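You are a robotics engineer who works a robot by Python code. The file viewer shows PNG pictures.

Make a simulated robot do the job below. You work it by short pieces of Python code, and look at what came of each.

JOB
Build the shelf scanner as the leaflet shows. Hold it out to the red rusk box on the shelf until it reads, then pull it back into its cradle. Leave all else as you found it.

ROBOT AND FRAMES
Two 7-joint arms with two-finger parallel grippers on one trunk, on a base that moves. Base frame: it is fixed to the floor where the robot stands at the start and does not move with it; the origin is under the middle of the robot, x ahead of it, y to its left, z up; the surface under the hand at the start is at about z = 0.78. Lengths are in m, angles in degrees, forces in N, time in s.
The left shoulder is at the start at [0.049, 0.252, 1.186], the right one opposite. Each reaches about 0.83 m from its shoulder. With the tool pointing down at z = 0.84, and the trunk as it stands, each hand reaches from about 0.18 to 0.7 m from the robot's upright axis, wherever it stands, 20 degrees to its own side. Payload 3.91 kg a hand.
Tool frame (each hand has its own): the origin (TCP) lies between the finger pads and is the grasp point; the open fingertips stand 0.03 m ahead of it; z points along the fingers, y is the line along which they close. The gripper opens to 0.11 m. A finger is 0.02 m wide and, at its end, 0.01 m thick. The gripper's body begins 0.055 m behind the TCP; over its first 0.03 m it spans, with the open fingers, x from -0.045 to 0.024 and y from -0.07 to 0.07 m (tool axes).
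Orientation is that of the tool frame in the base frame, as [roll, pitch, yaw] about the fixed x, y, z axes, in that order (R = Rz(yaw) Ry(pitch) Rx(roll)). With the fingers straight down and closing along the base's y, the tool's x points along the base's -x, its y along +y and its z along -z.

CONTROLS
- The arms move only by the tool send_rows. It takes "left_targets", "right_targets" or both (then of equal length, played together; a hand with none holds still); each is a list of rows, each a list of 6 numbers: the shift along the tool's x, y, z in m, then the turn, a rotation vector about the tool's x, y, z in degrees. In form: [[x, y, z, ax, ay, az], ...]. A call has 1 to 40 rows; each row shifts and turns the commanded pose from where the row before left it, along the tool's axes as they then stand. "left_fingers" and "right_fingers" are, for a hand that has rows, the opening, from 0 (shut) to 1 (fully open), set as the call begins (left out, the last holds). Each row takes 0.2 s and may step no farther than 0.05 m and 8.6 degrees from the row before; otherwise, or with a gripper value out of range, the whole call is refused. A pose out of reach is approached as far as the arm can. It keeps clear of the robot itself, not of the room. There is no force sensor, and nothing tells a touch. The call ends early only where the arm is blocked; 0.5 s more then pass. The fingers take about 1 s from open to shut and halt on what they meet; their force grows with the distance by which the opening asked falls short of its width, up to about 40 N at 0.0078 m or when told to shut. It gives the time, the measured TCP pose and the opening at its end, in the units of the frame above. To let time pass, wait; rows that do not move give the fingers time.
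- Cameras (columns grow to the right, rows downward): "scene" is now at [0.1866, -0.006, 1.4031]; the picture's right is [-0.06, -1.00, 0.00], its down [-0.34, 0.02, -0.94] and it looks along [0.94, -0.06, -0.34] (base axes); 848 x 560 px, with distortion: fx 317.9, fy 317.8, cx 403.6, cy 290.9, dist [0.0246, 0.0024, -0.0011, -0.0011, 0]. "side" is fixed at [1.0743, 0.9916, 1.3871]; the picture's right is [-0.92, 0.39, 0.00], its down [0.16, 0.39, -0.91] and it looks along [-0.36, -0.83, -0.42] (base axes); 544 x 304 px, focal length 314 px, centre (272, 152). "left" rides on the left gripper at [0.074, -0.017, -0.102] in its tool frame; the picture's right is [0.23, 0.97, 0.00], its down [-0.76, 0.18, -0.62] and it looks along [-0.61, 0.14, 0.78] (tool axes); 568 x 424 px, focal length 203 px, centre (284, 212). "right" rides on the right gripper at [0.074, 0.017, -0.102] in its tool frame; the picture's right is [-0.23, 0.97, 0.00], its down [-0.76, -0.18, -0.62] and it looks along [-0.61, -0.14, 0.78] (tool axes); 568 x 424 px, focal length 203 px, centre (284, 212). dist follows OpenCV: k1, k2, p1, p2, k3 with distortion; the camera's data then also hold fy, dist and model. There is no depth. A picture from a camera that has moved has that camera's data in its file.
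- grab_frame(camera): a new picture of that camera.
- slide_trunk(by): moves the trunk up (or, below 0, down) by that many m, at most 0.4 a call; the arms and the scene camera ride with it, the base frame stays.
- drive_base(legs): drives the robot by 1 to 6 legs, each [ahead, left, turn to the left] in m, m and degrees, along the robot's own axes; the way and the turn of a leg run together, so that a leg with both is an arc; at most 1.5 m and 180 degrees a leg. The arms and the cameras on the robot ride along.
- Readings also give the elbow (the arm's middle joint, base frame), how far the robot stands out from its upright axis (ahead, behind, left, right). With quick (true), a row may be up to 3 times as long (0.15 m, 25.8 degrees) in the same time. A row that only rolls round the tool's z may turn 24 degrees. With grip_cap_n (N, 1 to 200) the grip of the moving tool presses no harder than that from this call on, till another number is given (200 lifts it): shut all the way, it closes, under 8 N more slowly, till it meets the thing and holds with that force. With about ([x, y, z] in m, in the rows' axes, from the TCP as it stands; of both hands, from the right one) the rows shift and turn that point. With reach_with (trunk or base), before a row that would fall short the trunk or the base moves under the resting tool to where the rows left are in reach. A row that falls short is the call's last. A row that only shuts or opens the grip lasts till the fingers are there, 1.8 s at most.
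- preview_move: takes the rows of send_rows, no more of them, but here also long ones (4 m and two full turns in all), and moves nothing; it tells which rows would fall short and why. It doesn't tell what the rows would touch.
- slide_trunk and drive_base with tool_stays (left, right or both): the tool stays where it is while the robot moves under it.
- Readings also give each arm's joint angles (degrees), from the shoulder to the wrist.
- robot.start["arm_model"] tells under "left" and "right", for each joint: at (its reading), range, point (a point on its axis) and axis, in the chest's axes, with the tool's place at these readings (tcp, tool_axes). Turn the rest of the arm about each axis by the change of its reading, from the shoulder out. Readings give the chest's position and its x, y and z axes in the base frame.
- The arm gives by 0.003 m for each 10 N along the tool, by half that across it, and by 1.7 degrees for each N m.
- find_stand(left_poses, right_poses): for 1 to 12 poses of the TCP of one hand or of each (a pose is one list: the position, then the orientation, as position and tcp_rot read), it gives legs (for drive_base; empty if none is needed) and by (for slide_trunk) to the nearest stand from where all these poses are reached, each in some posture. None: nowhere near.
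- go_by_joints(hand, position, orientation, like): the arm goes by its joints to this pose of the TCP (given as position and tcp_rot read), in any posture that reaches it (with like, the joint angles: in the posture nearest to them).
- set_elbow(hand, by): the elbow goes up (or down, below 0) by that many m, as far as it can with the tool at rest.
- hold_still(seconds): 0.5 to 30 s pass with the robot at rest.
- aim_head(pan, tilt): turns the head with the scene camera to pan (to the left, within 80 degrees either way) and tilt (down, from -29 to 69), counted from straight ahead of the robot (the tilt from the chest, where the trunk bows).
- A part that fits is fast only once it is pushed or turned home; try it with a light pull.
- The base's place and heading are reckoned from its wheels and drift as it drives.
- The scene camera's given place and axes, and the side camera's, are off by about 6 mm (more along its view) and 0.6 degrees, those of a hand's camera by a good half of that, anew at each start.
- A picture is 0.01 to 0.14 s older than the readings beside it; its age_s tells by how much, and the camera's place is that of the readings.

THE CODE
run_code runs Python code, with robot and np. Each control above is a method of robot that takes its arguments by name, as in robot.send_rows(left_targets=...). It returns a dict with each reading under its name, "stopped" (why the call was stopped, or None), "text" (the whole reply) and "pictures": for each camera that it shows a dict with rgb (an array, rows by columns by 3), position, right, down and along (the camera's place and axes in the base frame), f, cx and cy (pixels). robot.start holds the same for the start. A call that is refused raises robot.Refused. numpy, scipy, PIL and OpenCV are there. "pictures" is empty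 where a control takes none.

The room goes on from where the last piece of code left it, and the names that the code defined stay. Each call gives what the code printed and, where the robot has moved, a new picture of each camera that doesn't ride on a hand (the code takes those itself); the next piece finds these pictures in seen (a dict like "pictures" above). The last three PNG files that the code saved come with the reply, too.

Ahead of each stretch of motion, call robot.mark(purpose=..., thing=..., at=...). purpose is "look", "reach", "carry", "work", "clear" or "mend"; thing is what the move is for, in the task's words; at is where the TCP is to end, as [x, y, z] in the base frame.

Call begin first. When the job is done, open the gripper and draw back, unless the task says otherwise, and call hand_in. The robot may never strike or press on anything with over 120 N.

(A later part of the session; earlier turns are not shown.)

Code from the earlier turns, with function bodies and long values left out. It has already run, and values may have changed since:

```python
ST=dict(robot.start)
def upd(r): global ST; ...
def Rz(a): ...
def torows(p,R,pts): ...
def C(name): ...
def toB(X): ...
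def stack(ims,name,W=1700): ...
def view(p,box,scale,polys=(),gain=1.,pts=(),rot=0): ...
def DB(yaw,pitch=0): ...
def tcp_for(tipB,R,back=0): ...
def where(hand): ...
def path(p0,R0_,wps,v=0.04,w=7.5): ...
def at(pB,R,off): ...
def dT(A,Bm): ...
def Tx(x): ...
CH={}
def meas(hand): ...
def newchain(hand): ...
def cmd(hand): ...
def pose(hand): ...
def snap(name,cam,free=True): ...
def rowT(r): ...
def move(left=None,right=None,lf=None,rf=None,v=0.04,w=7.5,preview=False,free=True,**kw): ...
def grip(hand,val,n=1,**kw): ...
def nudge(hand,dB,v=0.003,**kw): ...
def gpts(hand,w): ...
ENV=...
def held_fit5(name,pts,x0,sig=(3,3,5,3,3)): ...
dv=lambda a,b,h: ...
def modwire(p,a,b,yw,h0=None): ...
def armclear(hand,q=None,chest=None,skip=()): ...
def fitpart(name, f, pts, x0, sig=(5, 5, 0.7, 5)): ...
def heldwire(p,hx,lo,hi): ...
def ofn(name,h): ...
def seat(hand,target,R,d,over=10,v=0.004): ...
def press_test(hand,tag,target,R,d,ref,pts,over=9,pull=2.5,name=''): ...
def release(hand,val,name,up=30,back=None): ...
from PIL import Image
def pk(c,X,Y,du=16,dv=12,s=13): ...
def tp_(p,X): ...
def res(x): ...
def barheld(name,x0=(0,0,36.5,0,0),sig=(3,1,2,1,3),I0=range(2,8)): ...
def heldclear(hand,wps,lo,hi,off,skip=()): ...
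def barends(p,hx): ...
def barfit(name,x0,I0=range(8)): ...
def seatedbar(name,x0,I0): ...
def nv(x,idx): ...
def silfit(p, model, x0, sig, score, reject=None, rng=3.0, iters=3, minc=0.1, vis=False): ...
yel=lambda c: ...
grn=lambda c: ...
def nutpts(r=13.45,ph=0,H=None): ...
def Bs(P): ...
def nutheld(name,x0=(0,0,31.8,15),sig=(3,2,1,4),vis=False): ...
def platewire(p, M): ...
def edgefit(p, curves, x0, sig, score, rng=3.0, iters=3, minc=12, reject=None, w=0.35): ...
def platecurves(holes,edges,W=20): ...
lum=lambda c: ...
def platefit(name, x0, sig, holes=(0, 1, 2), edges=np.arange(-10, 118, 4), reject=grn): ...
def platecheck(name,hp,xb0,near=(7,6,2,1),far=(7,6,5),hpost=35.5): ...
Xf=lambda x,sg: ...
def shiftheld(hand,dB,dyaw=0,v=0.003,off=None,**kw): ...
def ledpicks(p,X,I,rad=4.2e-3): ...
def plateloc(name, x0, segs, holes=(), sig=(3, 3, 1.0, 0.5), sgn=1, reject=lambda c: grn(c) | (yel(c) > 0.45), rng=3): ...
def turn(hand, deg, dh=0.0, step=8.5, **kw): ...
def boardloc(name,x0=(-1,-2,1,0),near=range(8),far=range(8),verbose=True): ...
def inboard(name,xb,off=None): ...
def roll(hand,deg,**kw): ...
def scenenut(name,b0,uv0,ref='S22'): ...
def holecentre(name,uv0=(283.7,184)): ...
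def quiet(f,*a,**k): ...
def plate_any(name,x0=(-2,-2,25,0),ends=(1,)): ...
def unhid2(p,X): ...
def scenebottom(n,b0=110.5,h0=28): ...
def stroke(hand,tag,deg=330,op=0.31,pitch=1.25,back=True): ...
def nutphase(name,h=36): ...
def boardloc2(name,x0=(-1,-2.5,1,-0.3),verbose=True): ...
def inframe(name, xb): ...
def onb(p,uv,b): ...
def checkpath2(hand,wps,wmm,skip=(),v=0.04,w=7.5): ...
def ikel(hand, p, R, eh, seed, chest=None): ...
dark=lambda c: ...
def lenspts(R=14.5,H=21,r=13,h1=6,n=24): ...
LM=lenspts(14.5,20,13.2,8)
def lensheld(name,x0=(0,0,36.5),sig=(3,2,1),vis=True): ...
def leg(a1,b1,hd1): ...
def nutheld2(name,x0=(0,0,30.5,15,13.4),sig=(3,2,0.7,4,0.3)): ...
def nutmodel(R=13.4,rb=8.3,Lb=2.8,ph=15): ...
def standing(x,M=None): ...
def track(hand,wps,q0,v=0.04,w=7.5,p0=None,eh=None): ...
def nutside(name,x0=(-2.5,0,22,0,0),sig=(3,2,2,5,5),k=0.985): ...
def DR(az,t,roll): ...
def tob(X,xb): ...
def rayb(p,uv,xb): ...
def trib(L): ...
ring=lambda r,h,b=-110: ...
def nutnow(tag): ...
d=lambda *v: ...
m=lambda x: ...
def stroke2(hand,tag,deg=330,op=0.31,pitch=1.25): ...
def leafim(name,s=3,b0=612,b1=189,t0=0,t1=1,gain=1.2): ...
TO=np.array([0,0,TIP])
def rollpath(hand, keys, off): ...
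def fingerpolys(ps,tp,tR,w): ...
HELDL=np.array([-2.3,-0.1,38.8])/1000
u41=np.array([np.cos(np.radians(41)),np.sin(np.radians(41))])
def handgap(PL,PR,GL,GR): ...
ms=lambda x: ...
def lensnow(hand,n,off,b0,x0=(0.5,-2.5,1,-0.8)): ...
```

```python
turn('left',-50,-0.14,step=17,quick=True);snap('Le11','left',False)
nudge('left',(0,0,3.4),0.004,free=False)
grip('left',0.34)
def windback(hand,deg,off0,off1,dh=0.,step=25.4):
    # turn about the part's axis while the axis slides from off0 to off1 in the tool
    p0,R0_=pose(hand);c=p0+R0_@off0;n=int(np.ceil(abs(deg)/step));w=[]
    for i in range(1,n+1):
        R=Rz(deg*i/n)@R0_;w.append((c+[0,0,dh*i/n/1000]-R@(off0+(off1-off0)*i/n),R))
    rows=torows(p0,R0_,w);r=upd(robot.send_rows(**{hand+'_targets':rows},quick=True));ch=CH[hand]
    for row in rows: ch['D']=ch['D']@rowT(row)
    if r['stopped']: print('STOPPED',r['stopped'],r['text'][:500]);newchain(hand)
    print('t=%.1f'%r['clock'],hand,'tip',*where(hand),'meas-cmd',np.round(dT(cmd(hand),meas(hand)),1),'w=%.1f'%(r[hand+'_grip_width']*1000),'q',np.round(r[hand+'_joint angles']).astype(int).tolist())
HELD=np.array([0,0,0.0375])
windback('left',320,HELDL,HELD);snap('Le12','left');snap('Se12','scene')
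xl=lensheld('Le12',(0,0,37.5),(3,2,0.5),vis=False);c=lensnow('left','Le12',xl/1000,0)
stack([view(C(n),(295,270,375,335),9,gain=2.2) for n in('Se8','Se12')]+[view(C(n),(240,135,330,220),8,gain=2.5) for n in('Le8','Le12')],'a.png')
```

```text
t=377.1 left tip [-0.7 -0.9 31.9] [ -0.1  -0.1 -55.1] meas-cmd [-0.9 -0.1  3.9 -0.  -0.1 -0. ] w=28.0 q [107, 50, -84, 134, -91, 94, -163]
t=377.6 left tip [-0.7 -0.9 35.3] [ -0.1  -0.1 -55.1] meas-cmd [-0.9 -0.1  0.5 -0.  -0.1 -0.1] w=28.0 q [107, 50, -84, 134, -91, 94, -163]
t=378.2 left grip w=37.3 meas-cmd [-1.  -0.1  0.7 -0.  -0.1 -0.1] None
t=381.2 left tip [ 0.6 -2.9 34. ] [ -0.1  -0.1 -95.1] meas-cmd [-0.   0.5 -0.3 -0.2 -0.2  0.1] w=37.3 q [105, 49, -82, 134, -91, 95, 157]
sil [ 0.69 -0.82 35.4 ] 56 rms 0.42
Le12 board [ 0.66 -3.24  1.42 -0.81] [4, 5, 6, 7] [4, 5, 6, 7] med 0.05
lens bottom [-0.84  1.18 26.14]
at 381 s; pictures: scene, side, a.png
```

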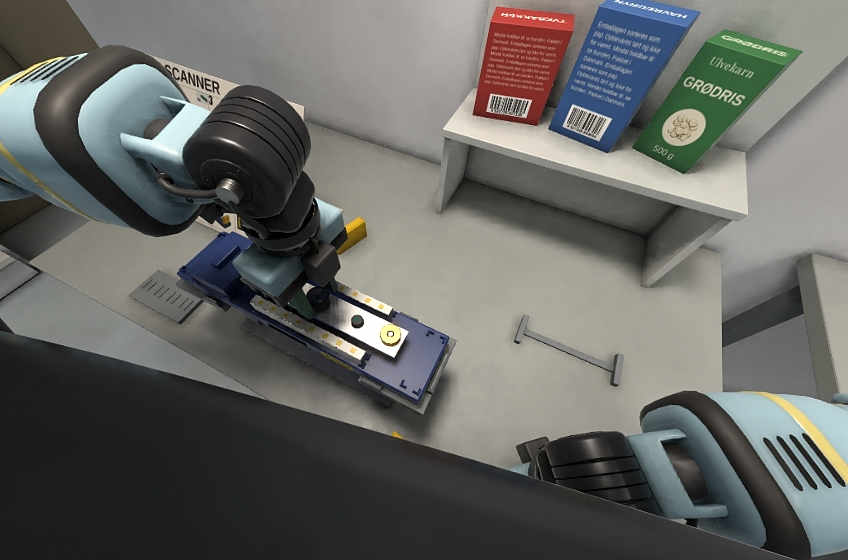

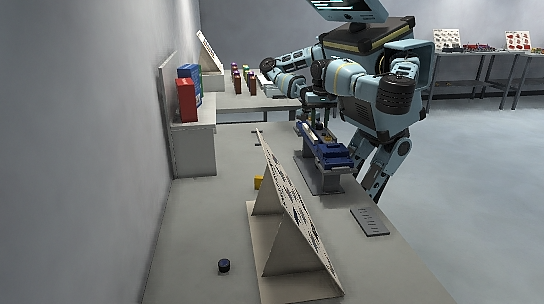

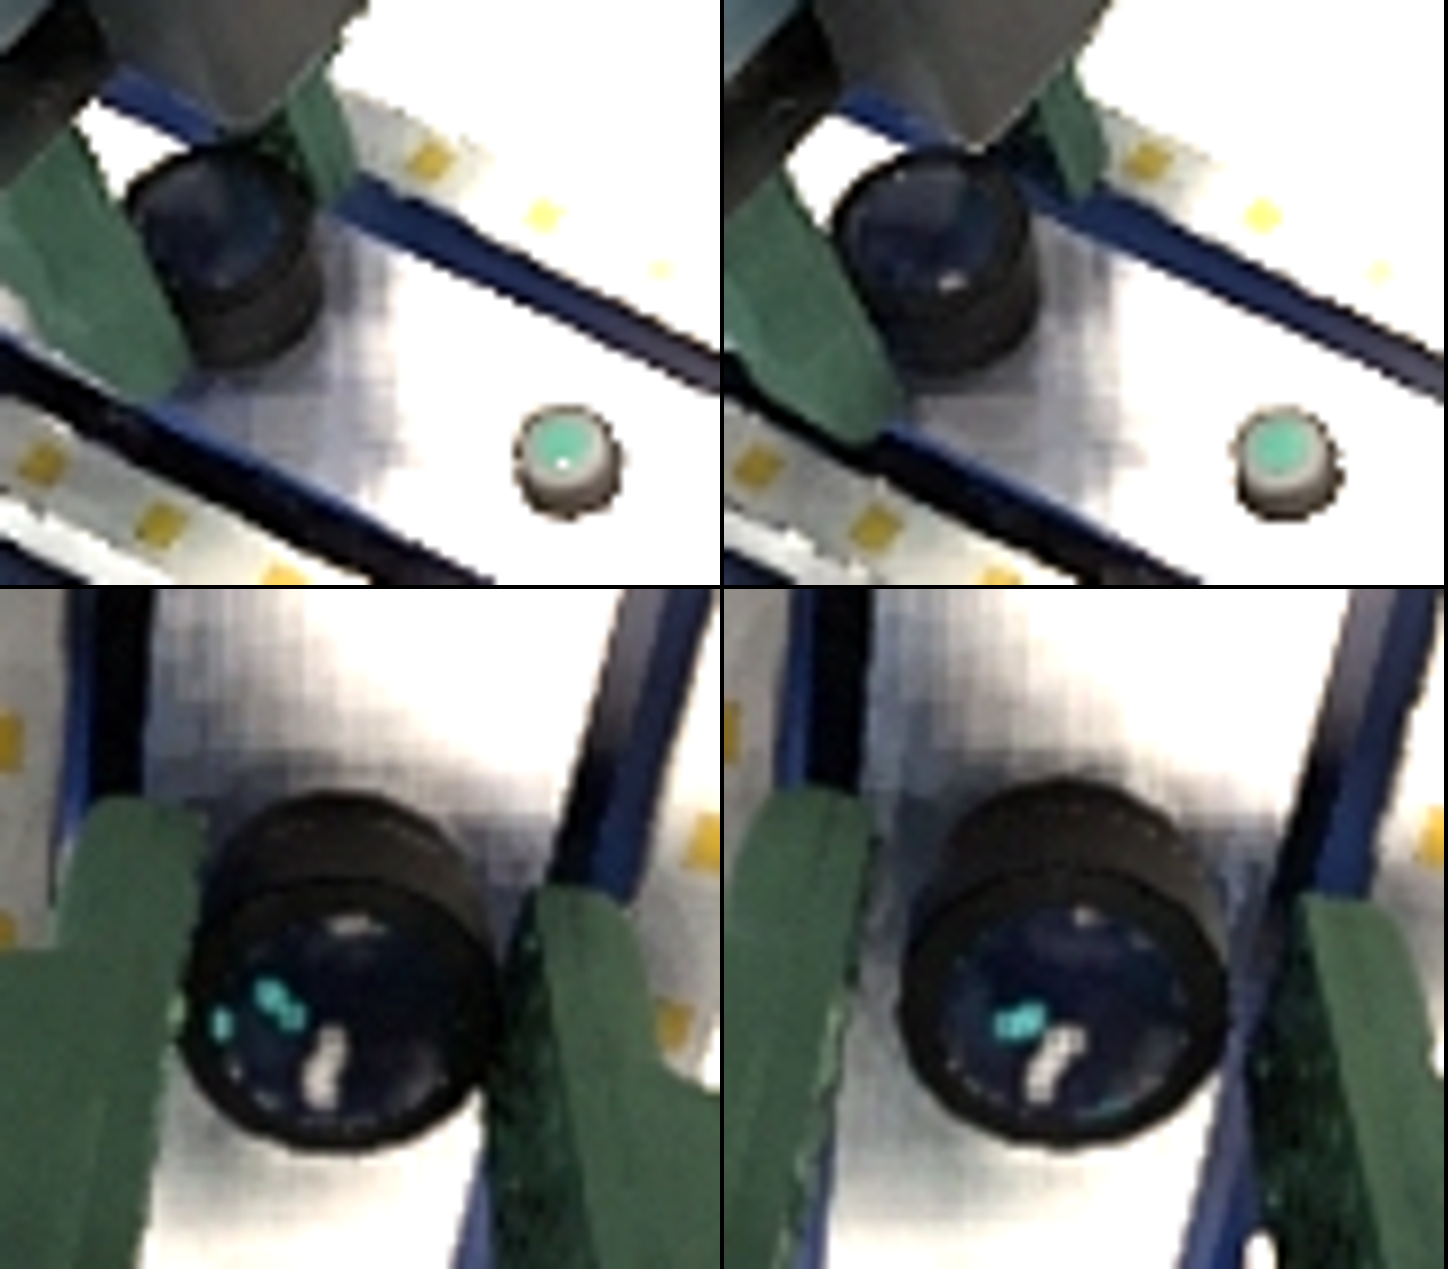

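```python
def lensh(n,b0,h0=25,x0=(0.5,-3,1.5,-0.8),ab=(0,0),sg=0.05):
    p=C(n);xb=boardloc2(n,x0,verbose=False)
    return silfit(p,lambda x:Bs((LM+[x[0],x[1]+b0,x[2]])@Rz(xb[3]).T+xb[:3]),(*ab,h0),(sg,sg,5),dark,grn,minc=0.25,rng=2.0)
for n in('Le7','Le8','Le9','Le10','Le11','Le12'): print(n,end=' ');lensh(n,0)
def lenshs(n,b0,h0=25,far=range(4),near=range(8)):
    p=C(n);xb=boardloc(n,(0.6,-2,-0.5,-0.9),near=near,far=far,verbose=False)
    return silfit(p,lambda x:Bs((LM+[x[0],x[1]+b0,x[2]])@Rz(xb[3]).T+xb[:3]),(0,0,h0),(0.05,0.05,5),dark,grn,minc=0.25,rng=2.0)
for n in('Se7','Se8','Se12'): print(n,end=' ');lenshs(n,0)
```

```text
Le7 sil [-0.39  0.02 25.08] 36 rms 0.43
Le8 sil [-0.48  0.02 25.1 ] 35 rms 0.38
Le9 sil [ 0.03 -0.02 26.11] 35 rms 0.41
Le10 sil [-0.05 -0.03 23.64] 36 rms 0.6
Le11 sil [-0.06 -0.01 23.86] 32 rms 0.47
Le12 sil [-0.55  0.03 24.52] 55 rms 0.42
Se7 sil [-0.    0.   24.29] 15 rms 0.45
Se8 sil [-0.   -0.   24.55] 15 rms 0.53
Se12 sil [-0.   -0.   23.56] 17 rms 0.46
at 381 s; pictures: none, as the robot has not moved
```

```python
HELD=np.array([0,-0.0002,0.0370])
grip('left',0.0)
turn('left',-320,-0.85,step=25.4,quick=True);snap('Le13','left',False);lensh('Le13',0)
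c=lensnow('left','Le13',HELD,0);c=lensnow('left','Le11',HELDL,0)
stack([view(C(n),(240,135,330,220),8,gain=2.5) for n in('Le11','Le13')],'a.png')
```

```text
t=381.8 left grip w=28.4 meas-cmd [-0.2  0.5 -0.3 -0.1 -0.1  0.1] None
t=384.9 left tip [ 0.5 -2.7 33.2] [ -0.1  -0.1 -55.1] meas-cmd [-0.2 -0.1 -0.5  0.  -0.1 -0. ] w=28.4 q [107, 49, -85, 134, -91, 93, -163]
sil [-0.03  0.02 23.31] 30 rms 0.58
Le13 board [ 1.21 -3.39  1.07 -0.78] [0, 1, 2, 3, 4, 5, 6, 7] [2, 5, 6, 7] med 0.07
lens bottom [-0.92  0.36 23.66]
Le11 board [ 0.3  -3.09  1.41 -0.85] [0, 1, 2, 3, 4, 5, 6, 7] [2, 5, 6, 7] med 0.09
lens bottom [-0.61  0.1  24.6 ]
at 385 s; pictures: scene, side, a.png
```

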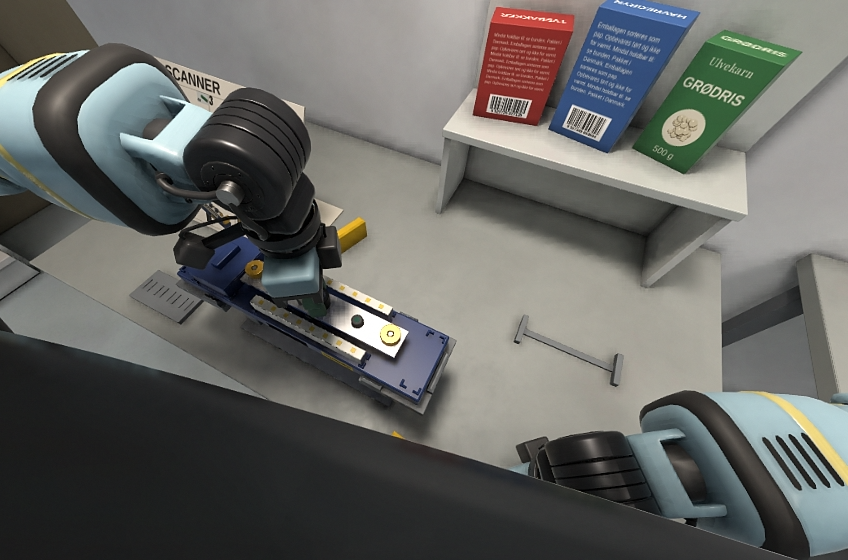

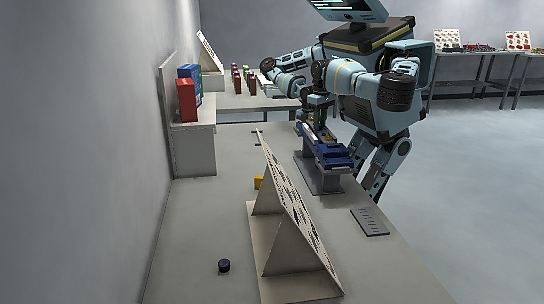

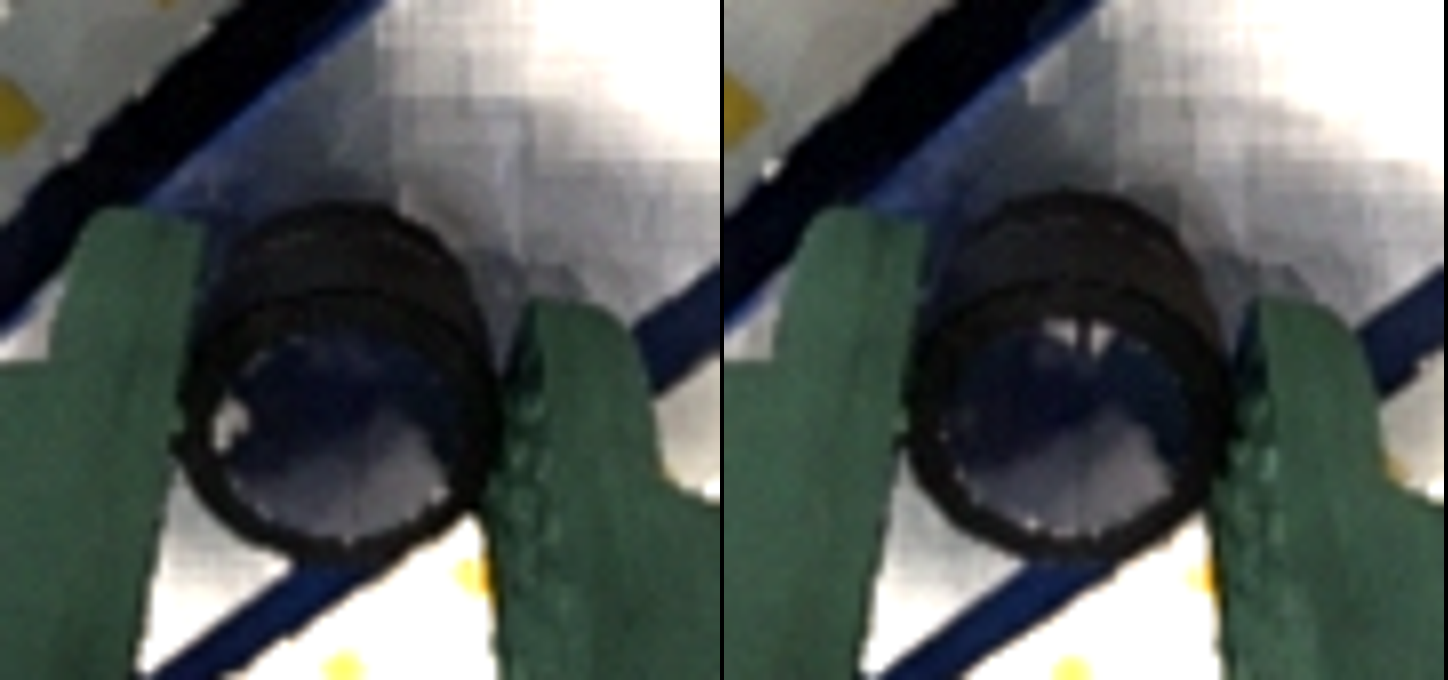

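```python
grip('left',0.34);turn('left',320,0,step=25.4,quick=True);snap('Le14','left');lensh('Le14',0);snap('Se14','scene');lenshs('Se14',0)
grip('left',0.0)
def lag(hand): return np.mean([dT(cmd(hand),meas(hand))[5] for _ in range(1)])
done=0
for k,dg in enumerate((110,105,105)):
    turn('left',-dg,-0.8*dg/360,step=22,quick=True);done+=dg;snap('Le15_%d'%k,'left',False)
    if lag('left')>0.45: break
print(done)
```

```text
t=385.4 left grip w=37.5 meas-cmd [-0.8  0.5 -2.  -0.  -0.1 -0. ] None
t=388.5 left tip [ 0.6 -2.9 33.2] [ -0.1  -0.1 -95.1] meas-cmd [ 0.1 -1.1 -1.3 -0.1 -0.1  0.4] w=37.5 q [104, 49, -82, 134, -92, 95, 157]
sil [-0.57  0.06 23.66] 55 rms 0.44
sil [-0.   -0.   22.48] 18 rms 0.39
t=389.0 left grip w=28.3 meas-cmd [ 0.  -1.  -1.3 -0.1 -0.1  0.4] None
t=391.0 left tip [ 0.3 -3.1 32.9] [ -0.1  -0.1 154.9] meas-cmd [ 0.8  0.6 -1.3 -0.1  0.1  0.3] w=28.3 q [105, 49, -83, 134, -92, 95, 47]
t=392.5 left tip [ 0.2 -2.7 32.7] [-0.1 -0.1 49.9] meas-cmd [ 0.5  0.6 -2.   0.2  0.2  0.2] w=28.3 q [106, 49, -84, 134, -92, 94, -58]
t=394.0 left tip [ 0.5 -2.7 32.5] [ -0.1  -0.1 -55.1] meas-cmd [ 0.2 -0.1 -1.5  0.1 -0.1  0. ] w=28.3 q [106, 49, -85, 134, -92, 93, -163]
320
at 394 s; pictures: scene, side
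```

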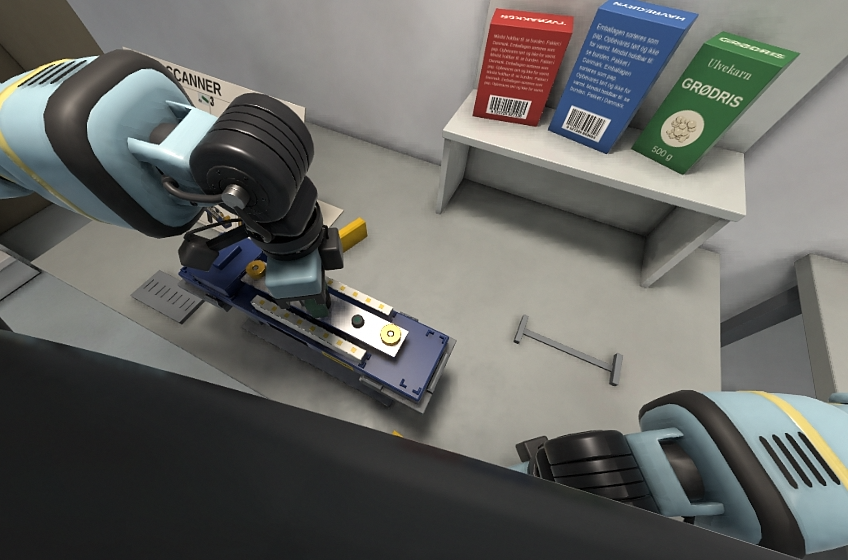

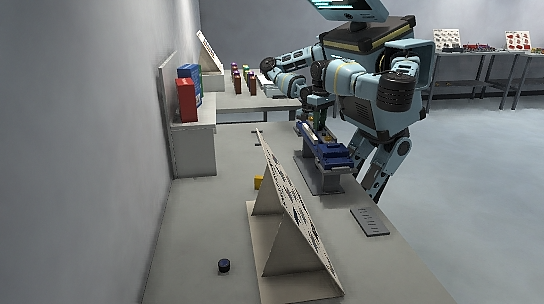

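```python
for n in('Le13','Le15_2'): lensh(n,0,23);c=lensnow('left',n,HELD,0)
stack([view(C(n),(240,135,330,220),8,gain=2.5) for n in('Le13','Le15_2')],'a.png')
```

```text
sil [-0.03  0.02 23.26] 31 rms 0.55
Le13 board [ 1.21 -3.39  1.07 -0.78] [0, 1, 2, 3, 4, 5, 6, 7] [2, 5, 6, 7] med 0.07
lens bottom [-0.92  0.36 23.66]
sil [-0.01  0.04 22.85] 32 rms 0.68
Le15_2 board [ 0.96 -2.5   1.36 -0.88] [0, 1, 2, 3, 4, 5, 6, 7] [2, 5, 6, 7] med 0.10
lens bottom [-0.31 -0.47 21.57]
at 394 s; pictures: a.png
```

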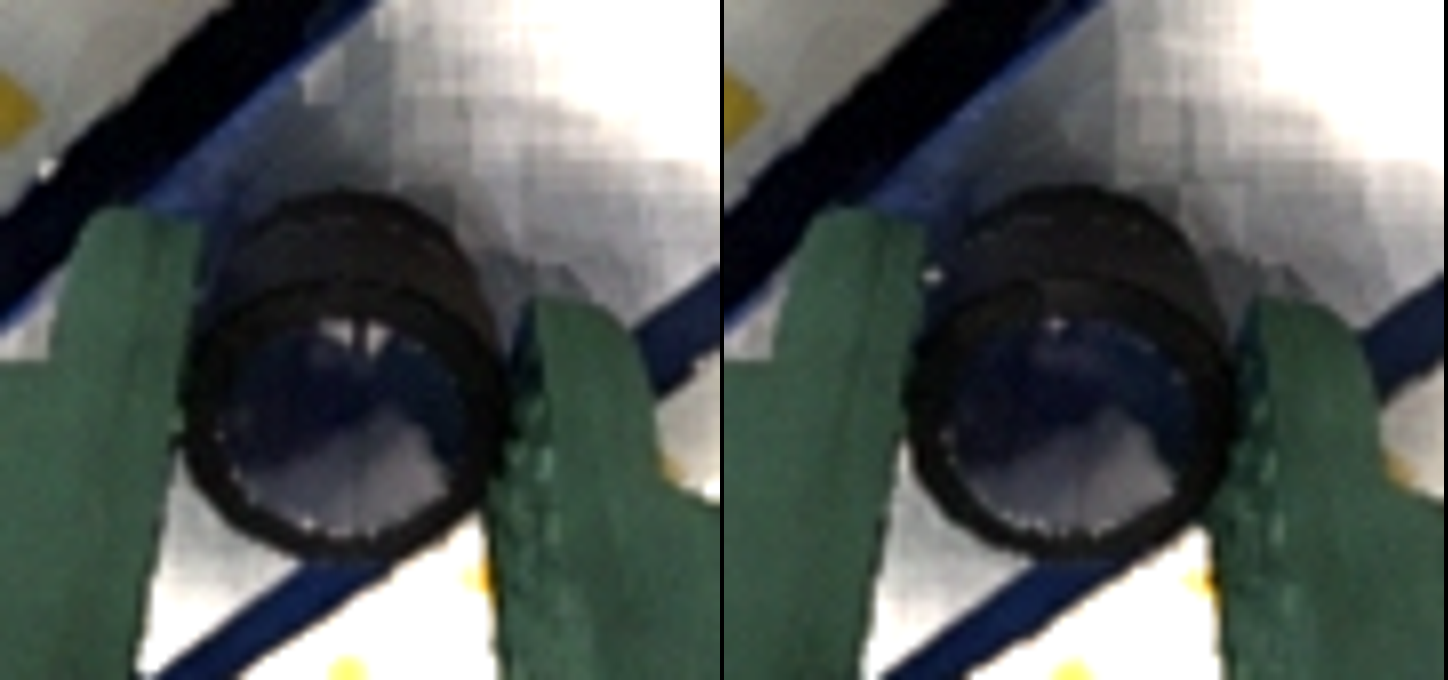

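```python
grip('left',0.34);turn('left',320,0,step=25.4,quick=True);snap('Le16','left');lensh('Le16',0,23);snap('Se16','scene');lenshs('Se16',0,22)
grip('left',0.0)
done=0
for k,dg in enumerate((110,70,70,70)):
    turn('left',-dg,-1.0*dg/360,step=22,quick=True);done+=dg;snap('Le17_%d'%k,'left',False)
    if lag('left')>0.45: break
print(done)
```

```text
t=394.9 left grip w=37.3 meas-cmd [-0.7 -1.2 -0.7  0.  -0.1 -0. ] None
t=398.0 left tip [ 0.6 -2.9 32.5] [ -0.1  -0.1 -95.1] meas-cmd [-0.7 -1.3 -0.1 -0.1 -0.2  0.5] w=37.3 q [104, 49, -82, 134, -92, 95, 158]
sil [-0.62  0.08 22.75] 57 rms 0.43
sil [-0.   -0.   21.82] 19 rms 0.56
t=398.5 left grip w=28.6 meas-cmd [-0.3 -1.  -0.2 -0.1 -0.1  0. ] None
t=399.9 left tip [ 0.3 -3.1 32.2] [ -0.1  -0.1 154.9] meas-cmd [-0.2  0.2 -0.8 -0.2 -0.   0.2] w=28.6 q [105, 49, -82, 134, -92, 95, 47]
t=401.1 left tip [ 0.1 -2.9 32. ] [-0.1 -0.1 84.9] meas-cmd [ 0.1  0.2 -0.6  0.1  0.1  0.5] w=28.6 q [106, 49, -84, 134, -92, 94, -22]
180
at 401 s; pictures: scene, side
```

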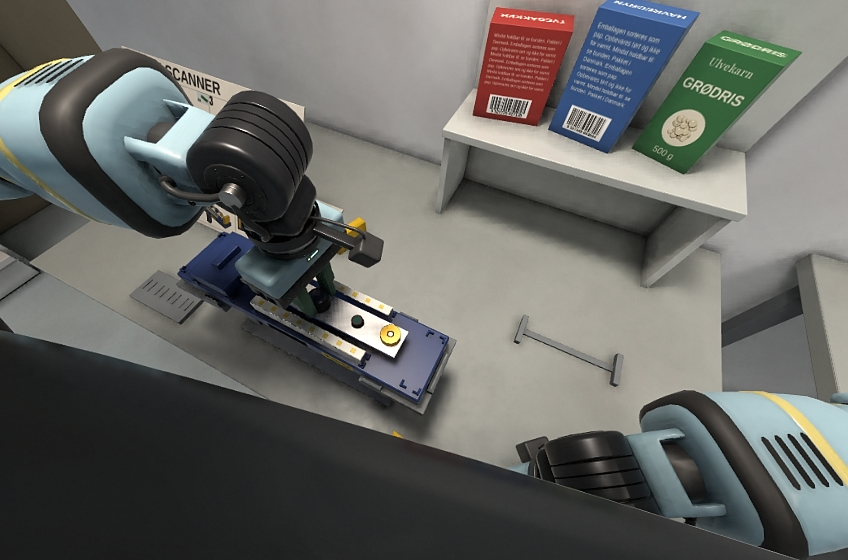

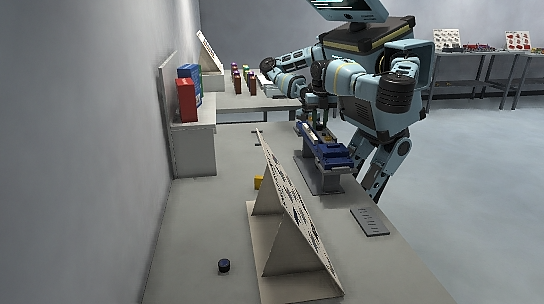

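```python
turn('left',-40,-0.1);snap('Le18','left',False);print(boardloc2('Le18',(0.5,-2.5,1,-0.8)))
stack([view(C(n),(240,135,330,220),8,gain=2.5) for n in('Le17_1','Le18')],'a.png')
```

```text
t=402.5 left tip [ 0.2 -2.7 31.9] [-0.1 -0.1 44.9] meas-cmd [ 0.3 -0.7 -0.5  0.1  0.1  0.7] w=28.6 q [106, 49, -84, 134, -92, 94, -62]
Le18 board [ 0.66 -3.35  0.99 -0.89] [0, 1, 2, 3, 4, 5, 6, 7] [0, 1, 2, 5] med 0.11
[ 0.6634 -3.3512  0.987  -0.8914]
at 402 s; pictures: scene, side, a.png
```

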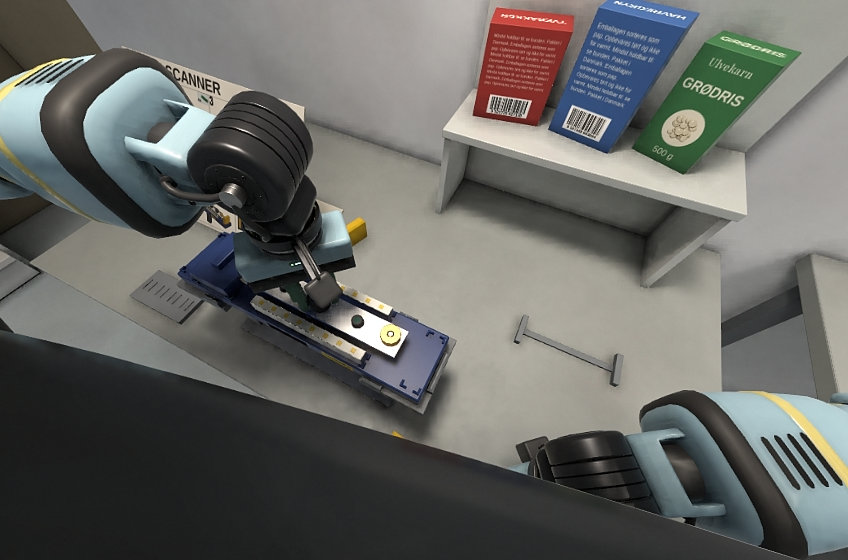

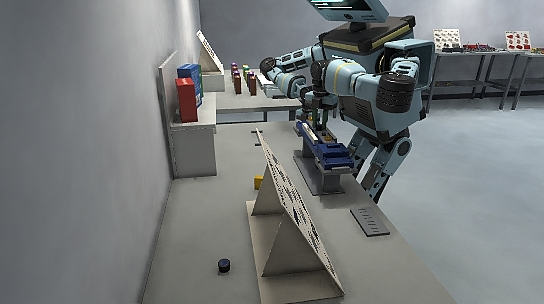

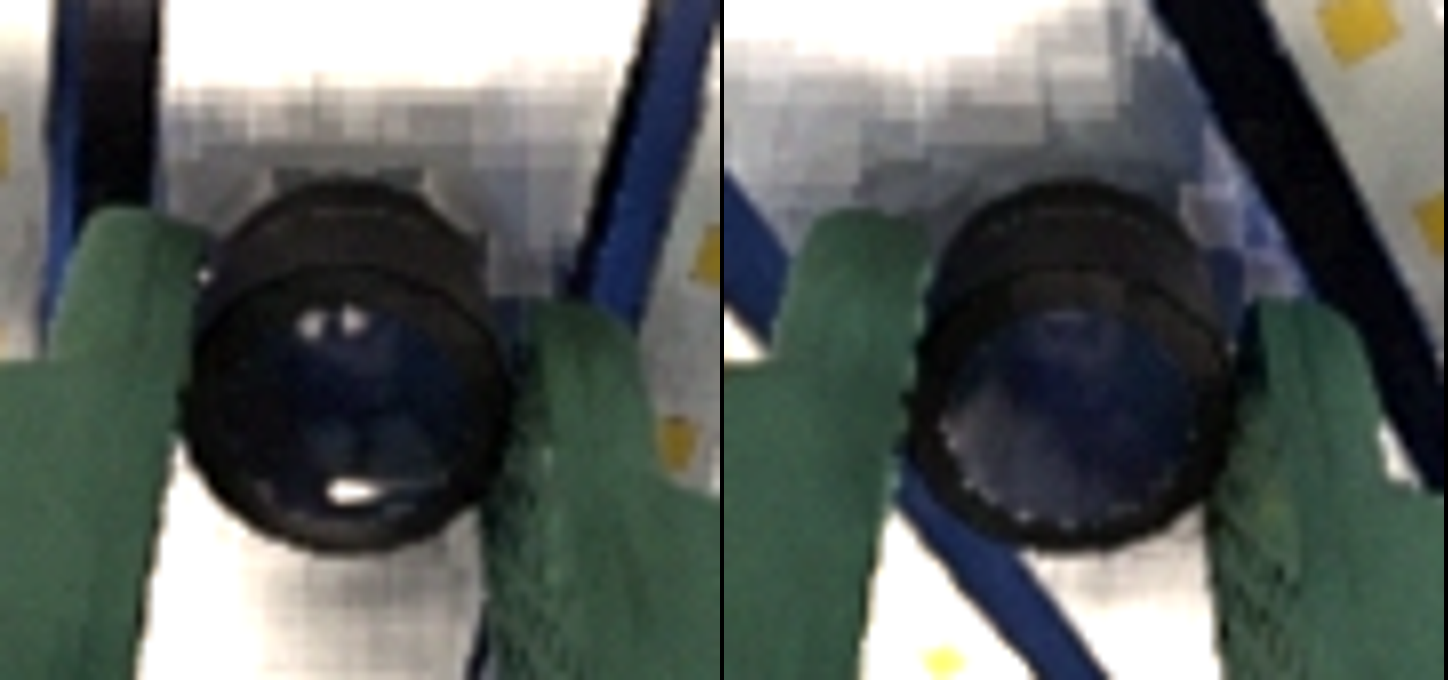

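```python
turn('left',-30,-0.05);snap('Le19','left',False);print(boardloc2('Le19',(0.5,-2.5,1,-0.8)))
stack([view(C(n),(240,135,330,220),8,gain=2.5) for n in('Le18','Le19')],'a.png')
```

```text
t=403.7 left tip [ 0.3 -2.7 31.8] [-0.1 -0.1 14.9] meas-cmd [ 0.5 -1.2  0.2  0.1 -0.1  0.8] w=28.6 q [106, 49, -83, 134, -92, 94, -92]
Le19 board [ 0.97 -3.68  1.65 -0.82] [0, 1, 2, 3, 4, 5, 6, 7] [0, 1, 2, 4, 5] med 0.12
[ 0.9679 -3.6784  1.6505 -0.816 ]
at 404 s; pictures: scene, side, a.png
```

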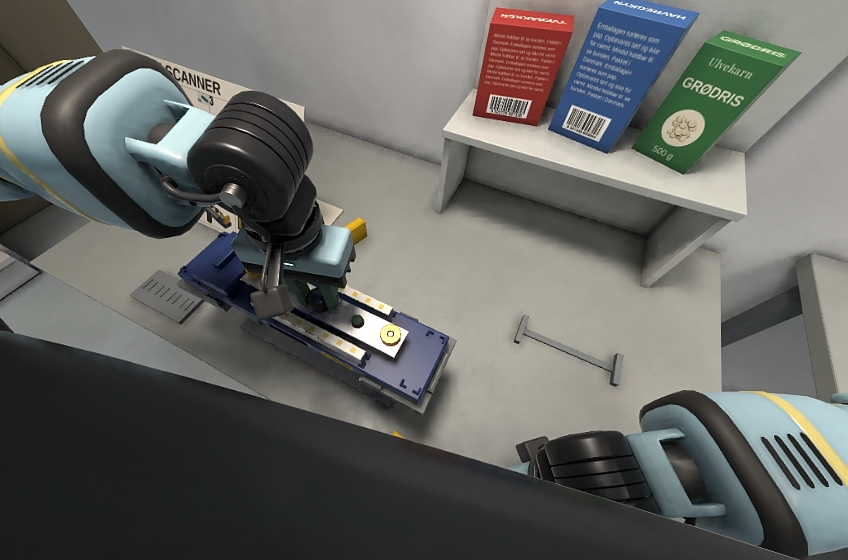

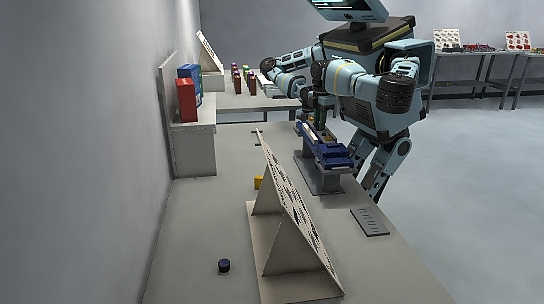

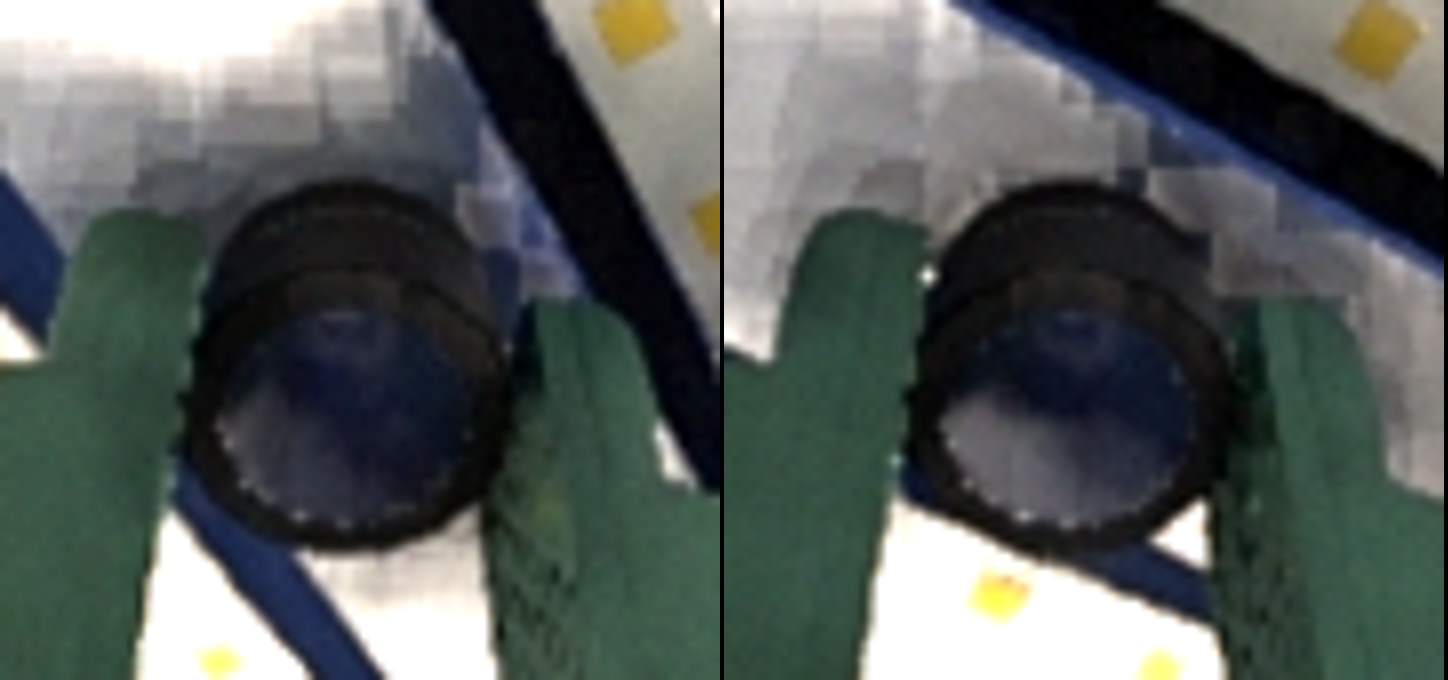

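```python
turn('left',-25,0);snap('Le20','left',False);print(boardloc2('Le20',(0.5,-2.5,1,-0.8)))
stack([view(C(n),(250,145,320,215),11,gain=3) for n in('Le19','Le20')],'a.png')
```

```text
t=404.6 left tip [ 0.4 -2.7 31.8] [ -0.1  -0.1 -10.1] meas-cmd [-0.5 -0.6  0.2  0.  -0.1  0.8] w=28.5 q [106, 49, -84, 134, -92, 94, -117]
Le20 board [ 0.87 -3.19  1.66 -0.88] [0, 1, 2, 3, 4, 5, 6, 7] [0, 1, 3, 4, 7] med 0.12
[ 0.8744 -3.1893  1.6574 -0.8821]
at 405 s; pictures: scene, side, a.png
```

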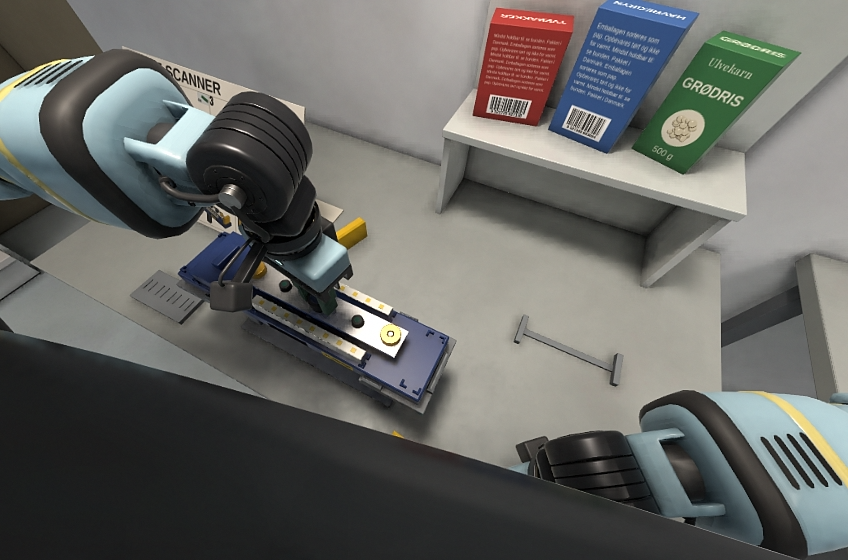

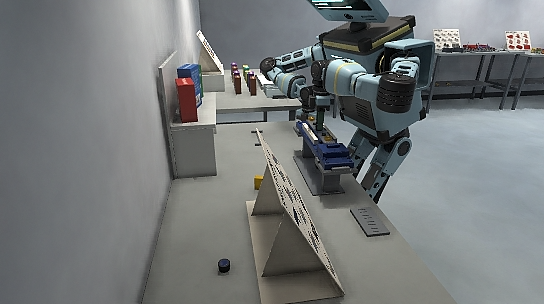

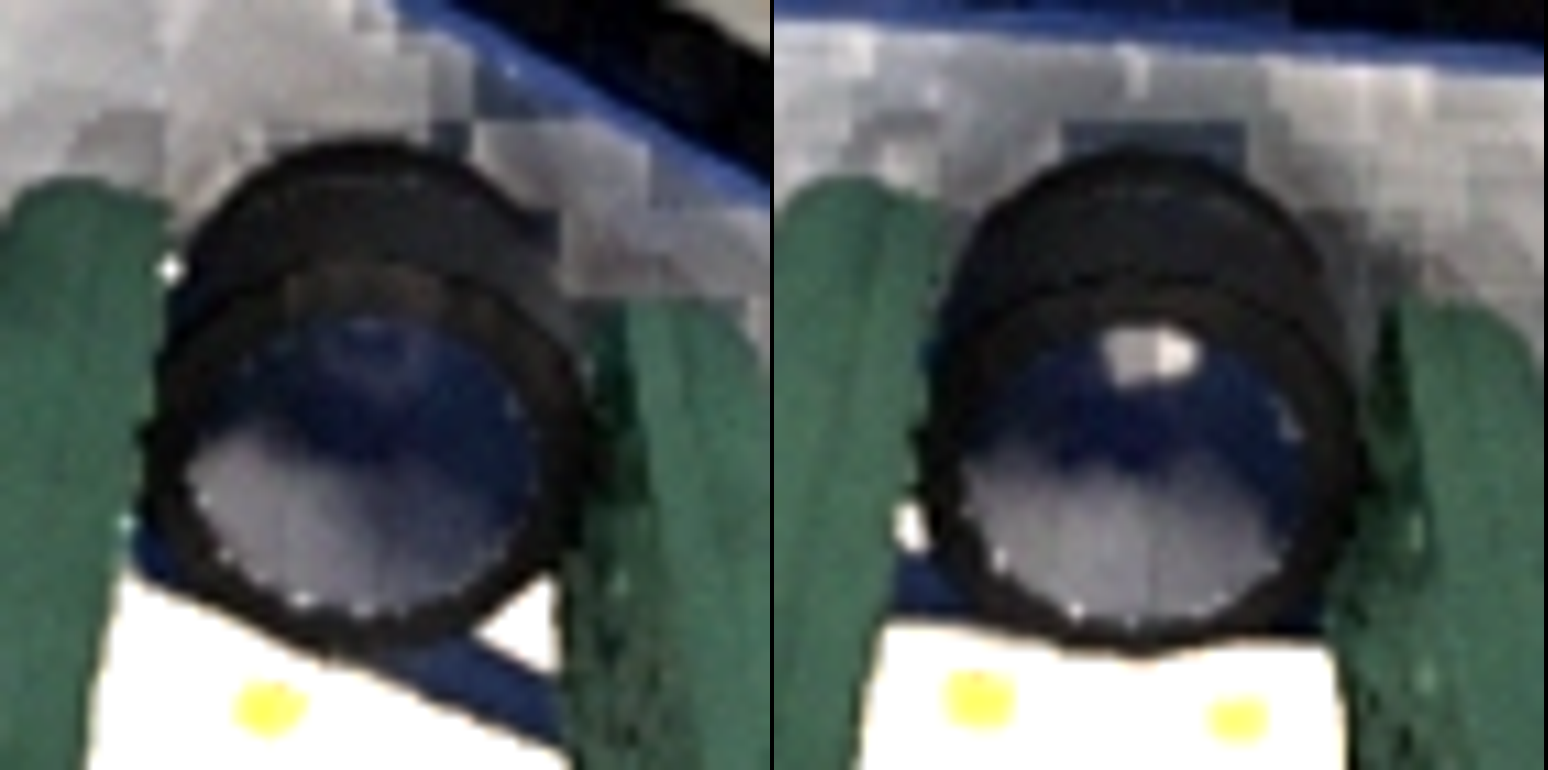

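```python
HR=np.array([0.2,0.4,35.8])/1000
ENV['lensM']=(np.array([0,0,32.]),np.array([14.5,14.5,11]),np.eye(3));ENV['nutR']=(np.array([0,-110,30.]),np.array([13.5,13.5,6.5]),np.eye(3))
c0=toB(pose('right')[0]+pose('right')[1]@HR);print(c0)
wr=rollpath('right',[(*c0,41),(*(c0[:2]+12*u41),c0[2]+28,40),(10,-305,-60,35),(30,-255,35,30),(10,-130,62,24),(0,-66,50,20),(-0.3,-63,36,20)],HR)
wl=rollpath('left',[(0.4,-2.7,31.8,-10),(0.4,-2.7,62,-8),(-5,70,85,30),(-20,150,100,100)],TO)
checkpath2('right',wr,28,v=0.03,w=8.4);checkpath2('left',wl,42,skip=('lensM',),v=0.03,w=8.4)
PL=path(*pose('left'),wl,0.03,8.4);PR=path(*pose('right'),wr,0.03,8.4);print(len(PL),len(PR),handgap(PL,PR,gpts('left',42)[0],gpts('right',28)[0]))
r=move(left=wl,right=wr,preview=True,v=0.03,w=8.4)
print({k:v for k,v in ST.items() if 'stand' in k or 'out' in k})
```

```text
[ -55.7726 -352.1832 -146.9607]
least room 9.0 nutR tip row 18 of 19 [50, 64, 79, 74, 68, 68, 71, 62, 57, 60, 51, 46, 37, 26, 28, 26, 22, 17, 8]
least room 16.0 m0 tip row 0 of 16 [15, 29, 35, 40, 43, 42, 46, 48, 50, 52, 53, 55, 56, 58, 61, 64]
16 19 [240, 237, 236, 237, 240, 243, 240, 226, 215, 204, 186, 167, 150, 135, 119, 109, 88, 69, 61]
19 rows: every row is in reach
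{'stands out': [0.398, 0.28, 0.551, 0.508], "left joints allow a turn about the tool's z of": [50.0, -290.0], "right joints allow a turn about the tool's z of": [310.0, -100.0]}
at 405 s; pictures: scene, side
```

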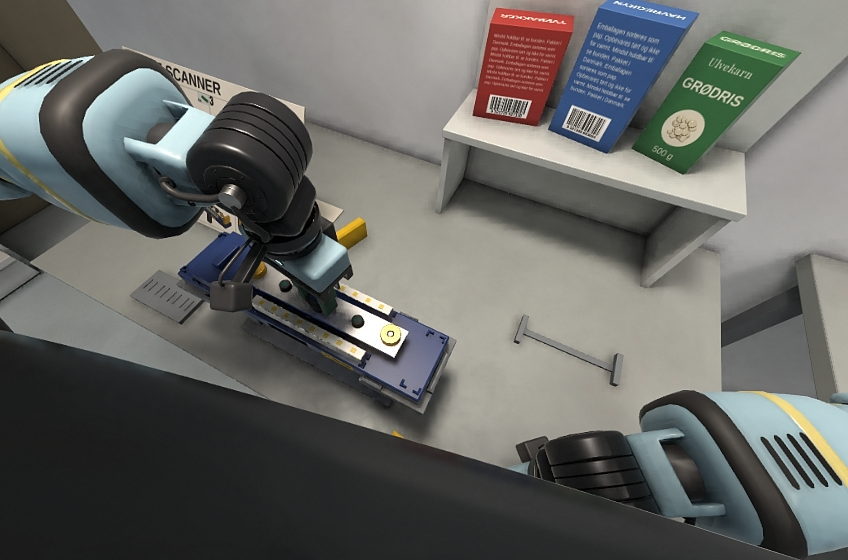

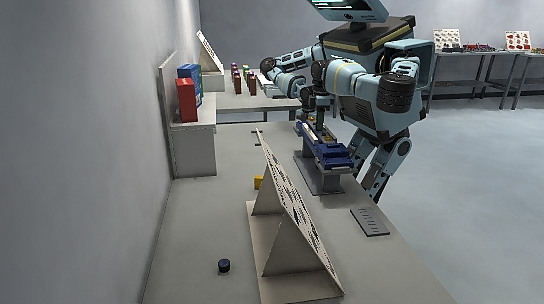

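```python
wl=rollpath('left',[(0.4,-2.7,31.8,-10),(0.4,-2.7,62,-8),(-5,80,88,30),(-25,195,105,95)],TO)
r=move(left=wl,right=wr,preview=True,v=0.03,w=8.4)
if 'every row' in r['text']:
    robot.mark(purpose='clear',thing='lens',at=tcp_for((0.4,-2.7,62),DB(-8)).tolist())
    grip('left',0.38)
    robot.mark(purpose='carry',thing='lens',at=at((-0.3,-63,25),DB(20),HR).tolist())
    move(left=wl,right=wr,v=0.03,w=8.4)
    snap('Rf0','right');snap('Sf0','scene');snap('Lf0x','left')
    xr=lensheld('Rf0',(0.2,0.4,35.8));c=lensnow('right','Rf0',HR,-60)
    stack([view(C('Rf0'),(0,0,568,424),1.45,gain=1.3),Image.open('/tmp/a.png'),view(C('Sf0'),(290,270,410,360),8,gain=2)],'b.png')
```

```text
19 rows: every row is in reach
t=405.1 left grip w=42.5 meas-cmd [ 0.6 -1.4 -0.7  0.2 -0.1  0.2] None
t=409.4 left tip [-25.4 194.8 105. ] [ 0. -0. 95.] meas-cmd [-1.8 -0.6 -0.3  0.1  0.2  0. ] w=42.5 q [112, 80, -76, 125, -82, 101, -51]
t=409.4 right tip [ -0.2 -63.2  42.9] [ 0. -0. 20.] meas-cmd [-2.8  1.7  0.6  0.2 -0.4  0.2] w=28.3 q [115, -7, -92, 96, -87, 88, -85]
sil [ 0.45  0.5  35.58] 50 rms 0.33
Rf0 board [ 2.87 -4.22  0.94 -1.14] [0, 1, 2, 3, 4, 5, 6, 7] [1, 4, 5, 6, 7] med 0.10
lens bottom [-2.82  1.66 35.25]
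at 409 s; pictures: scene, side, a.png, b.png
```

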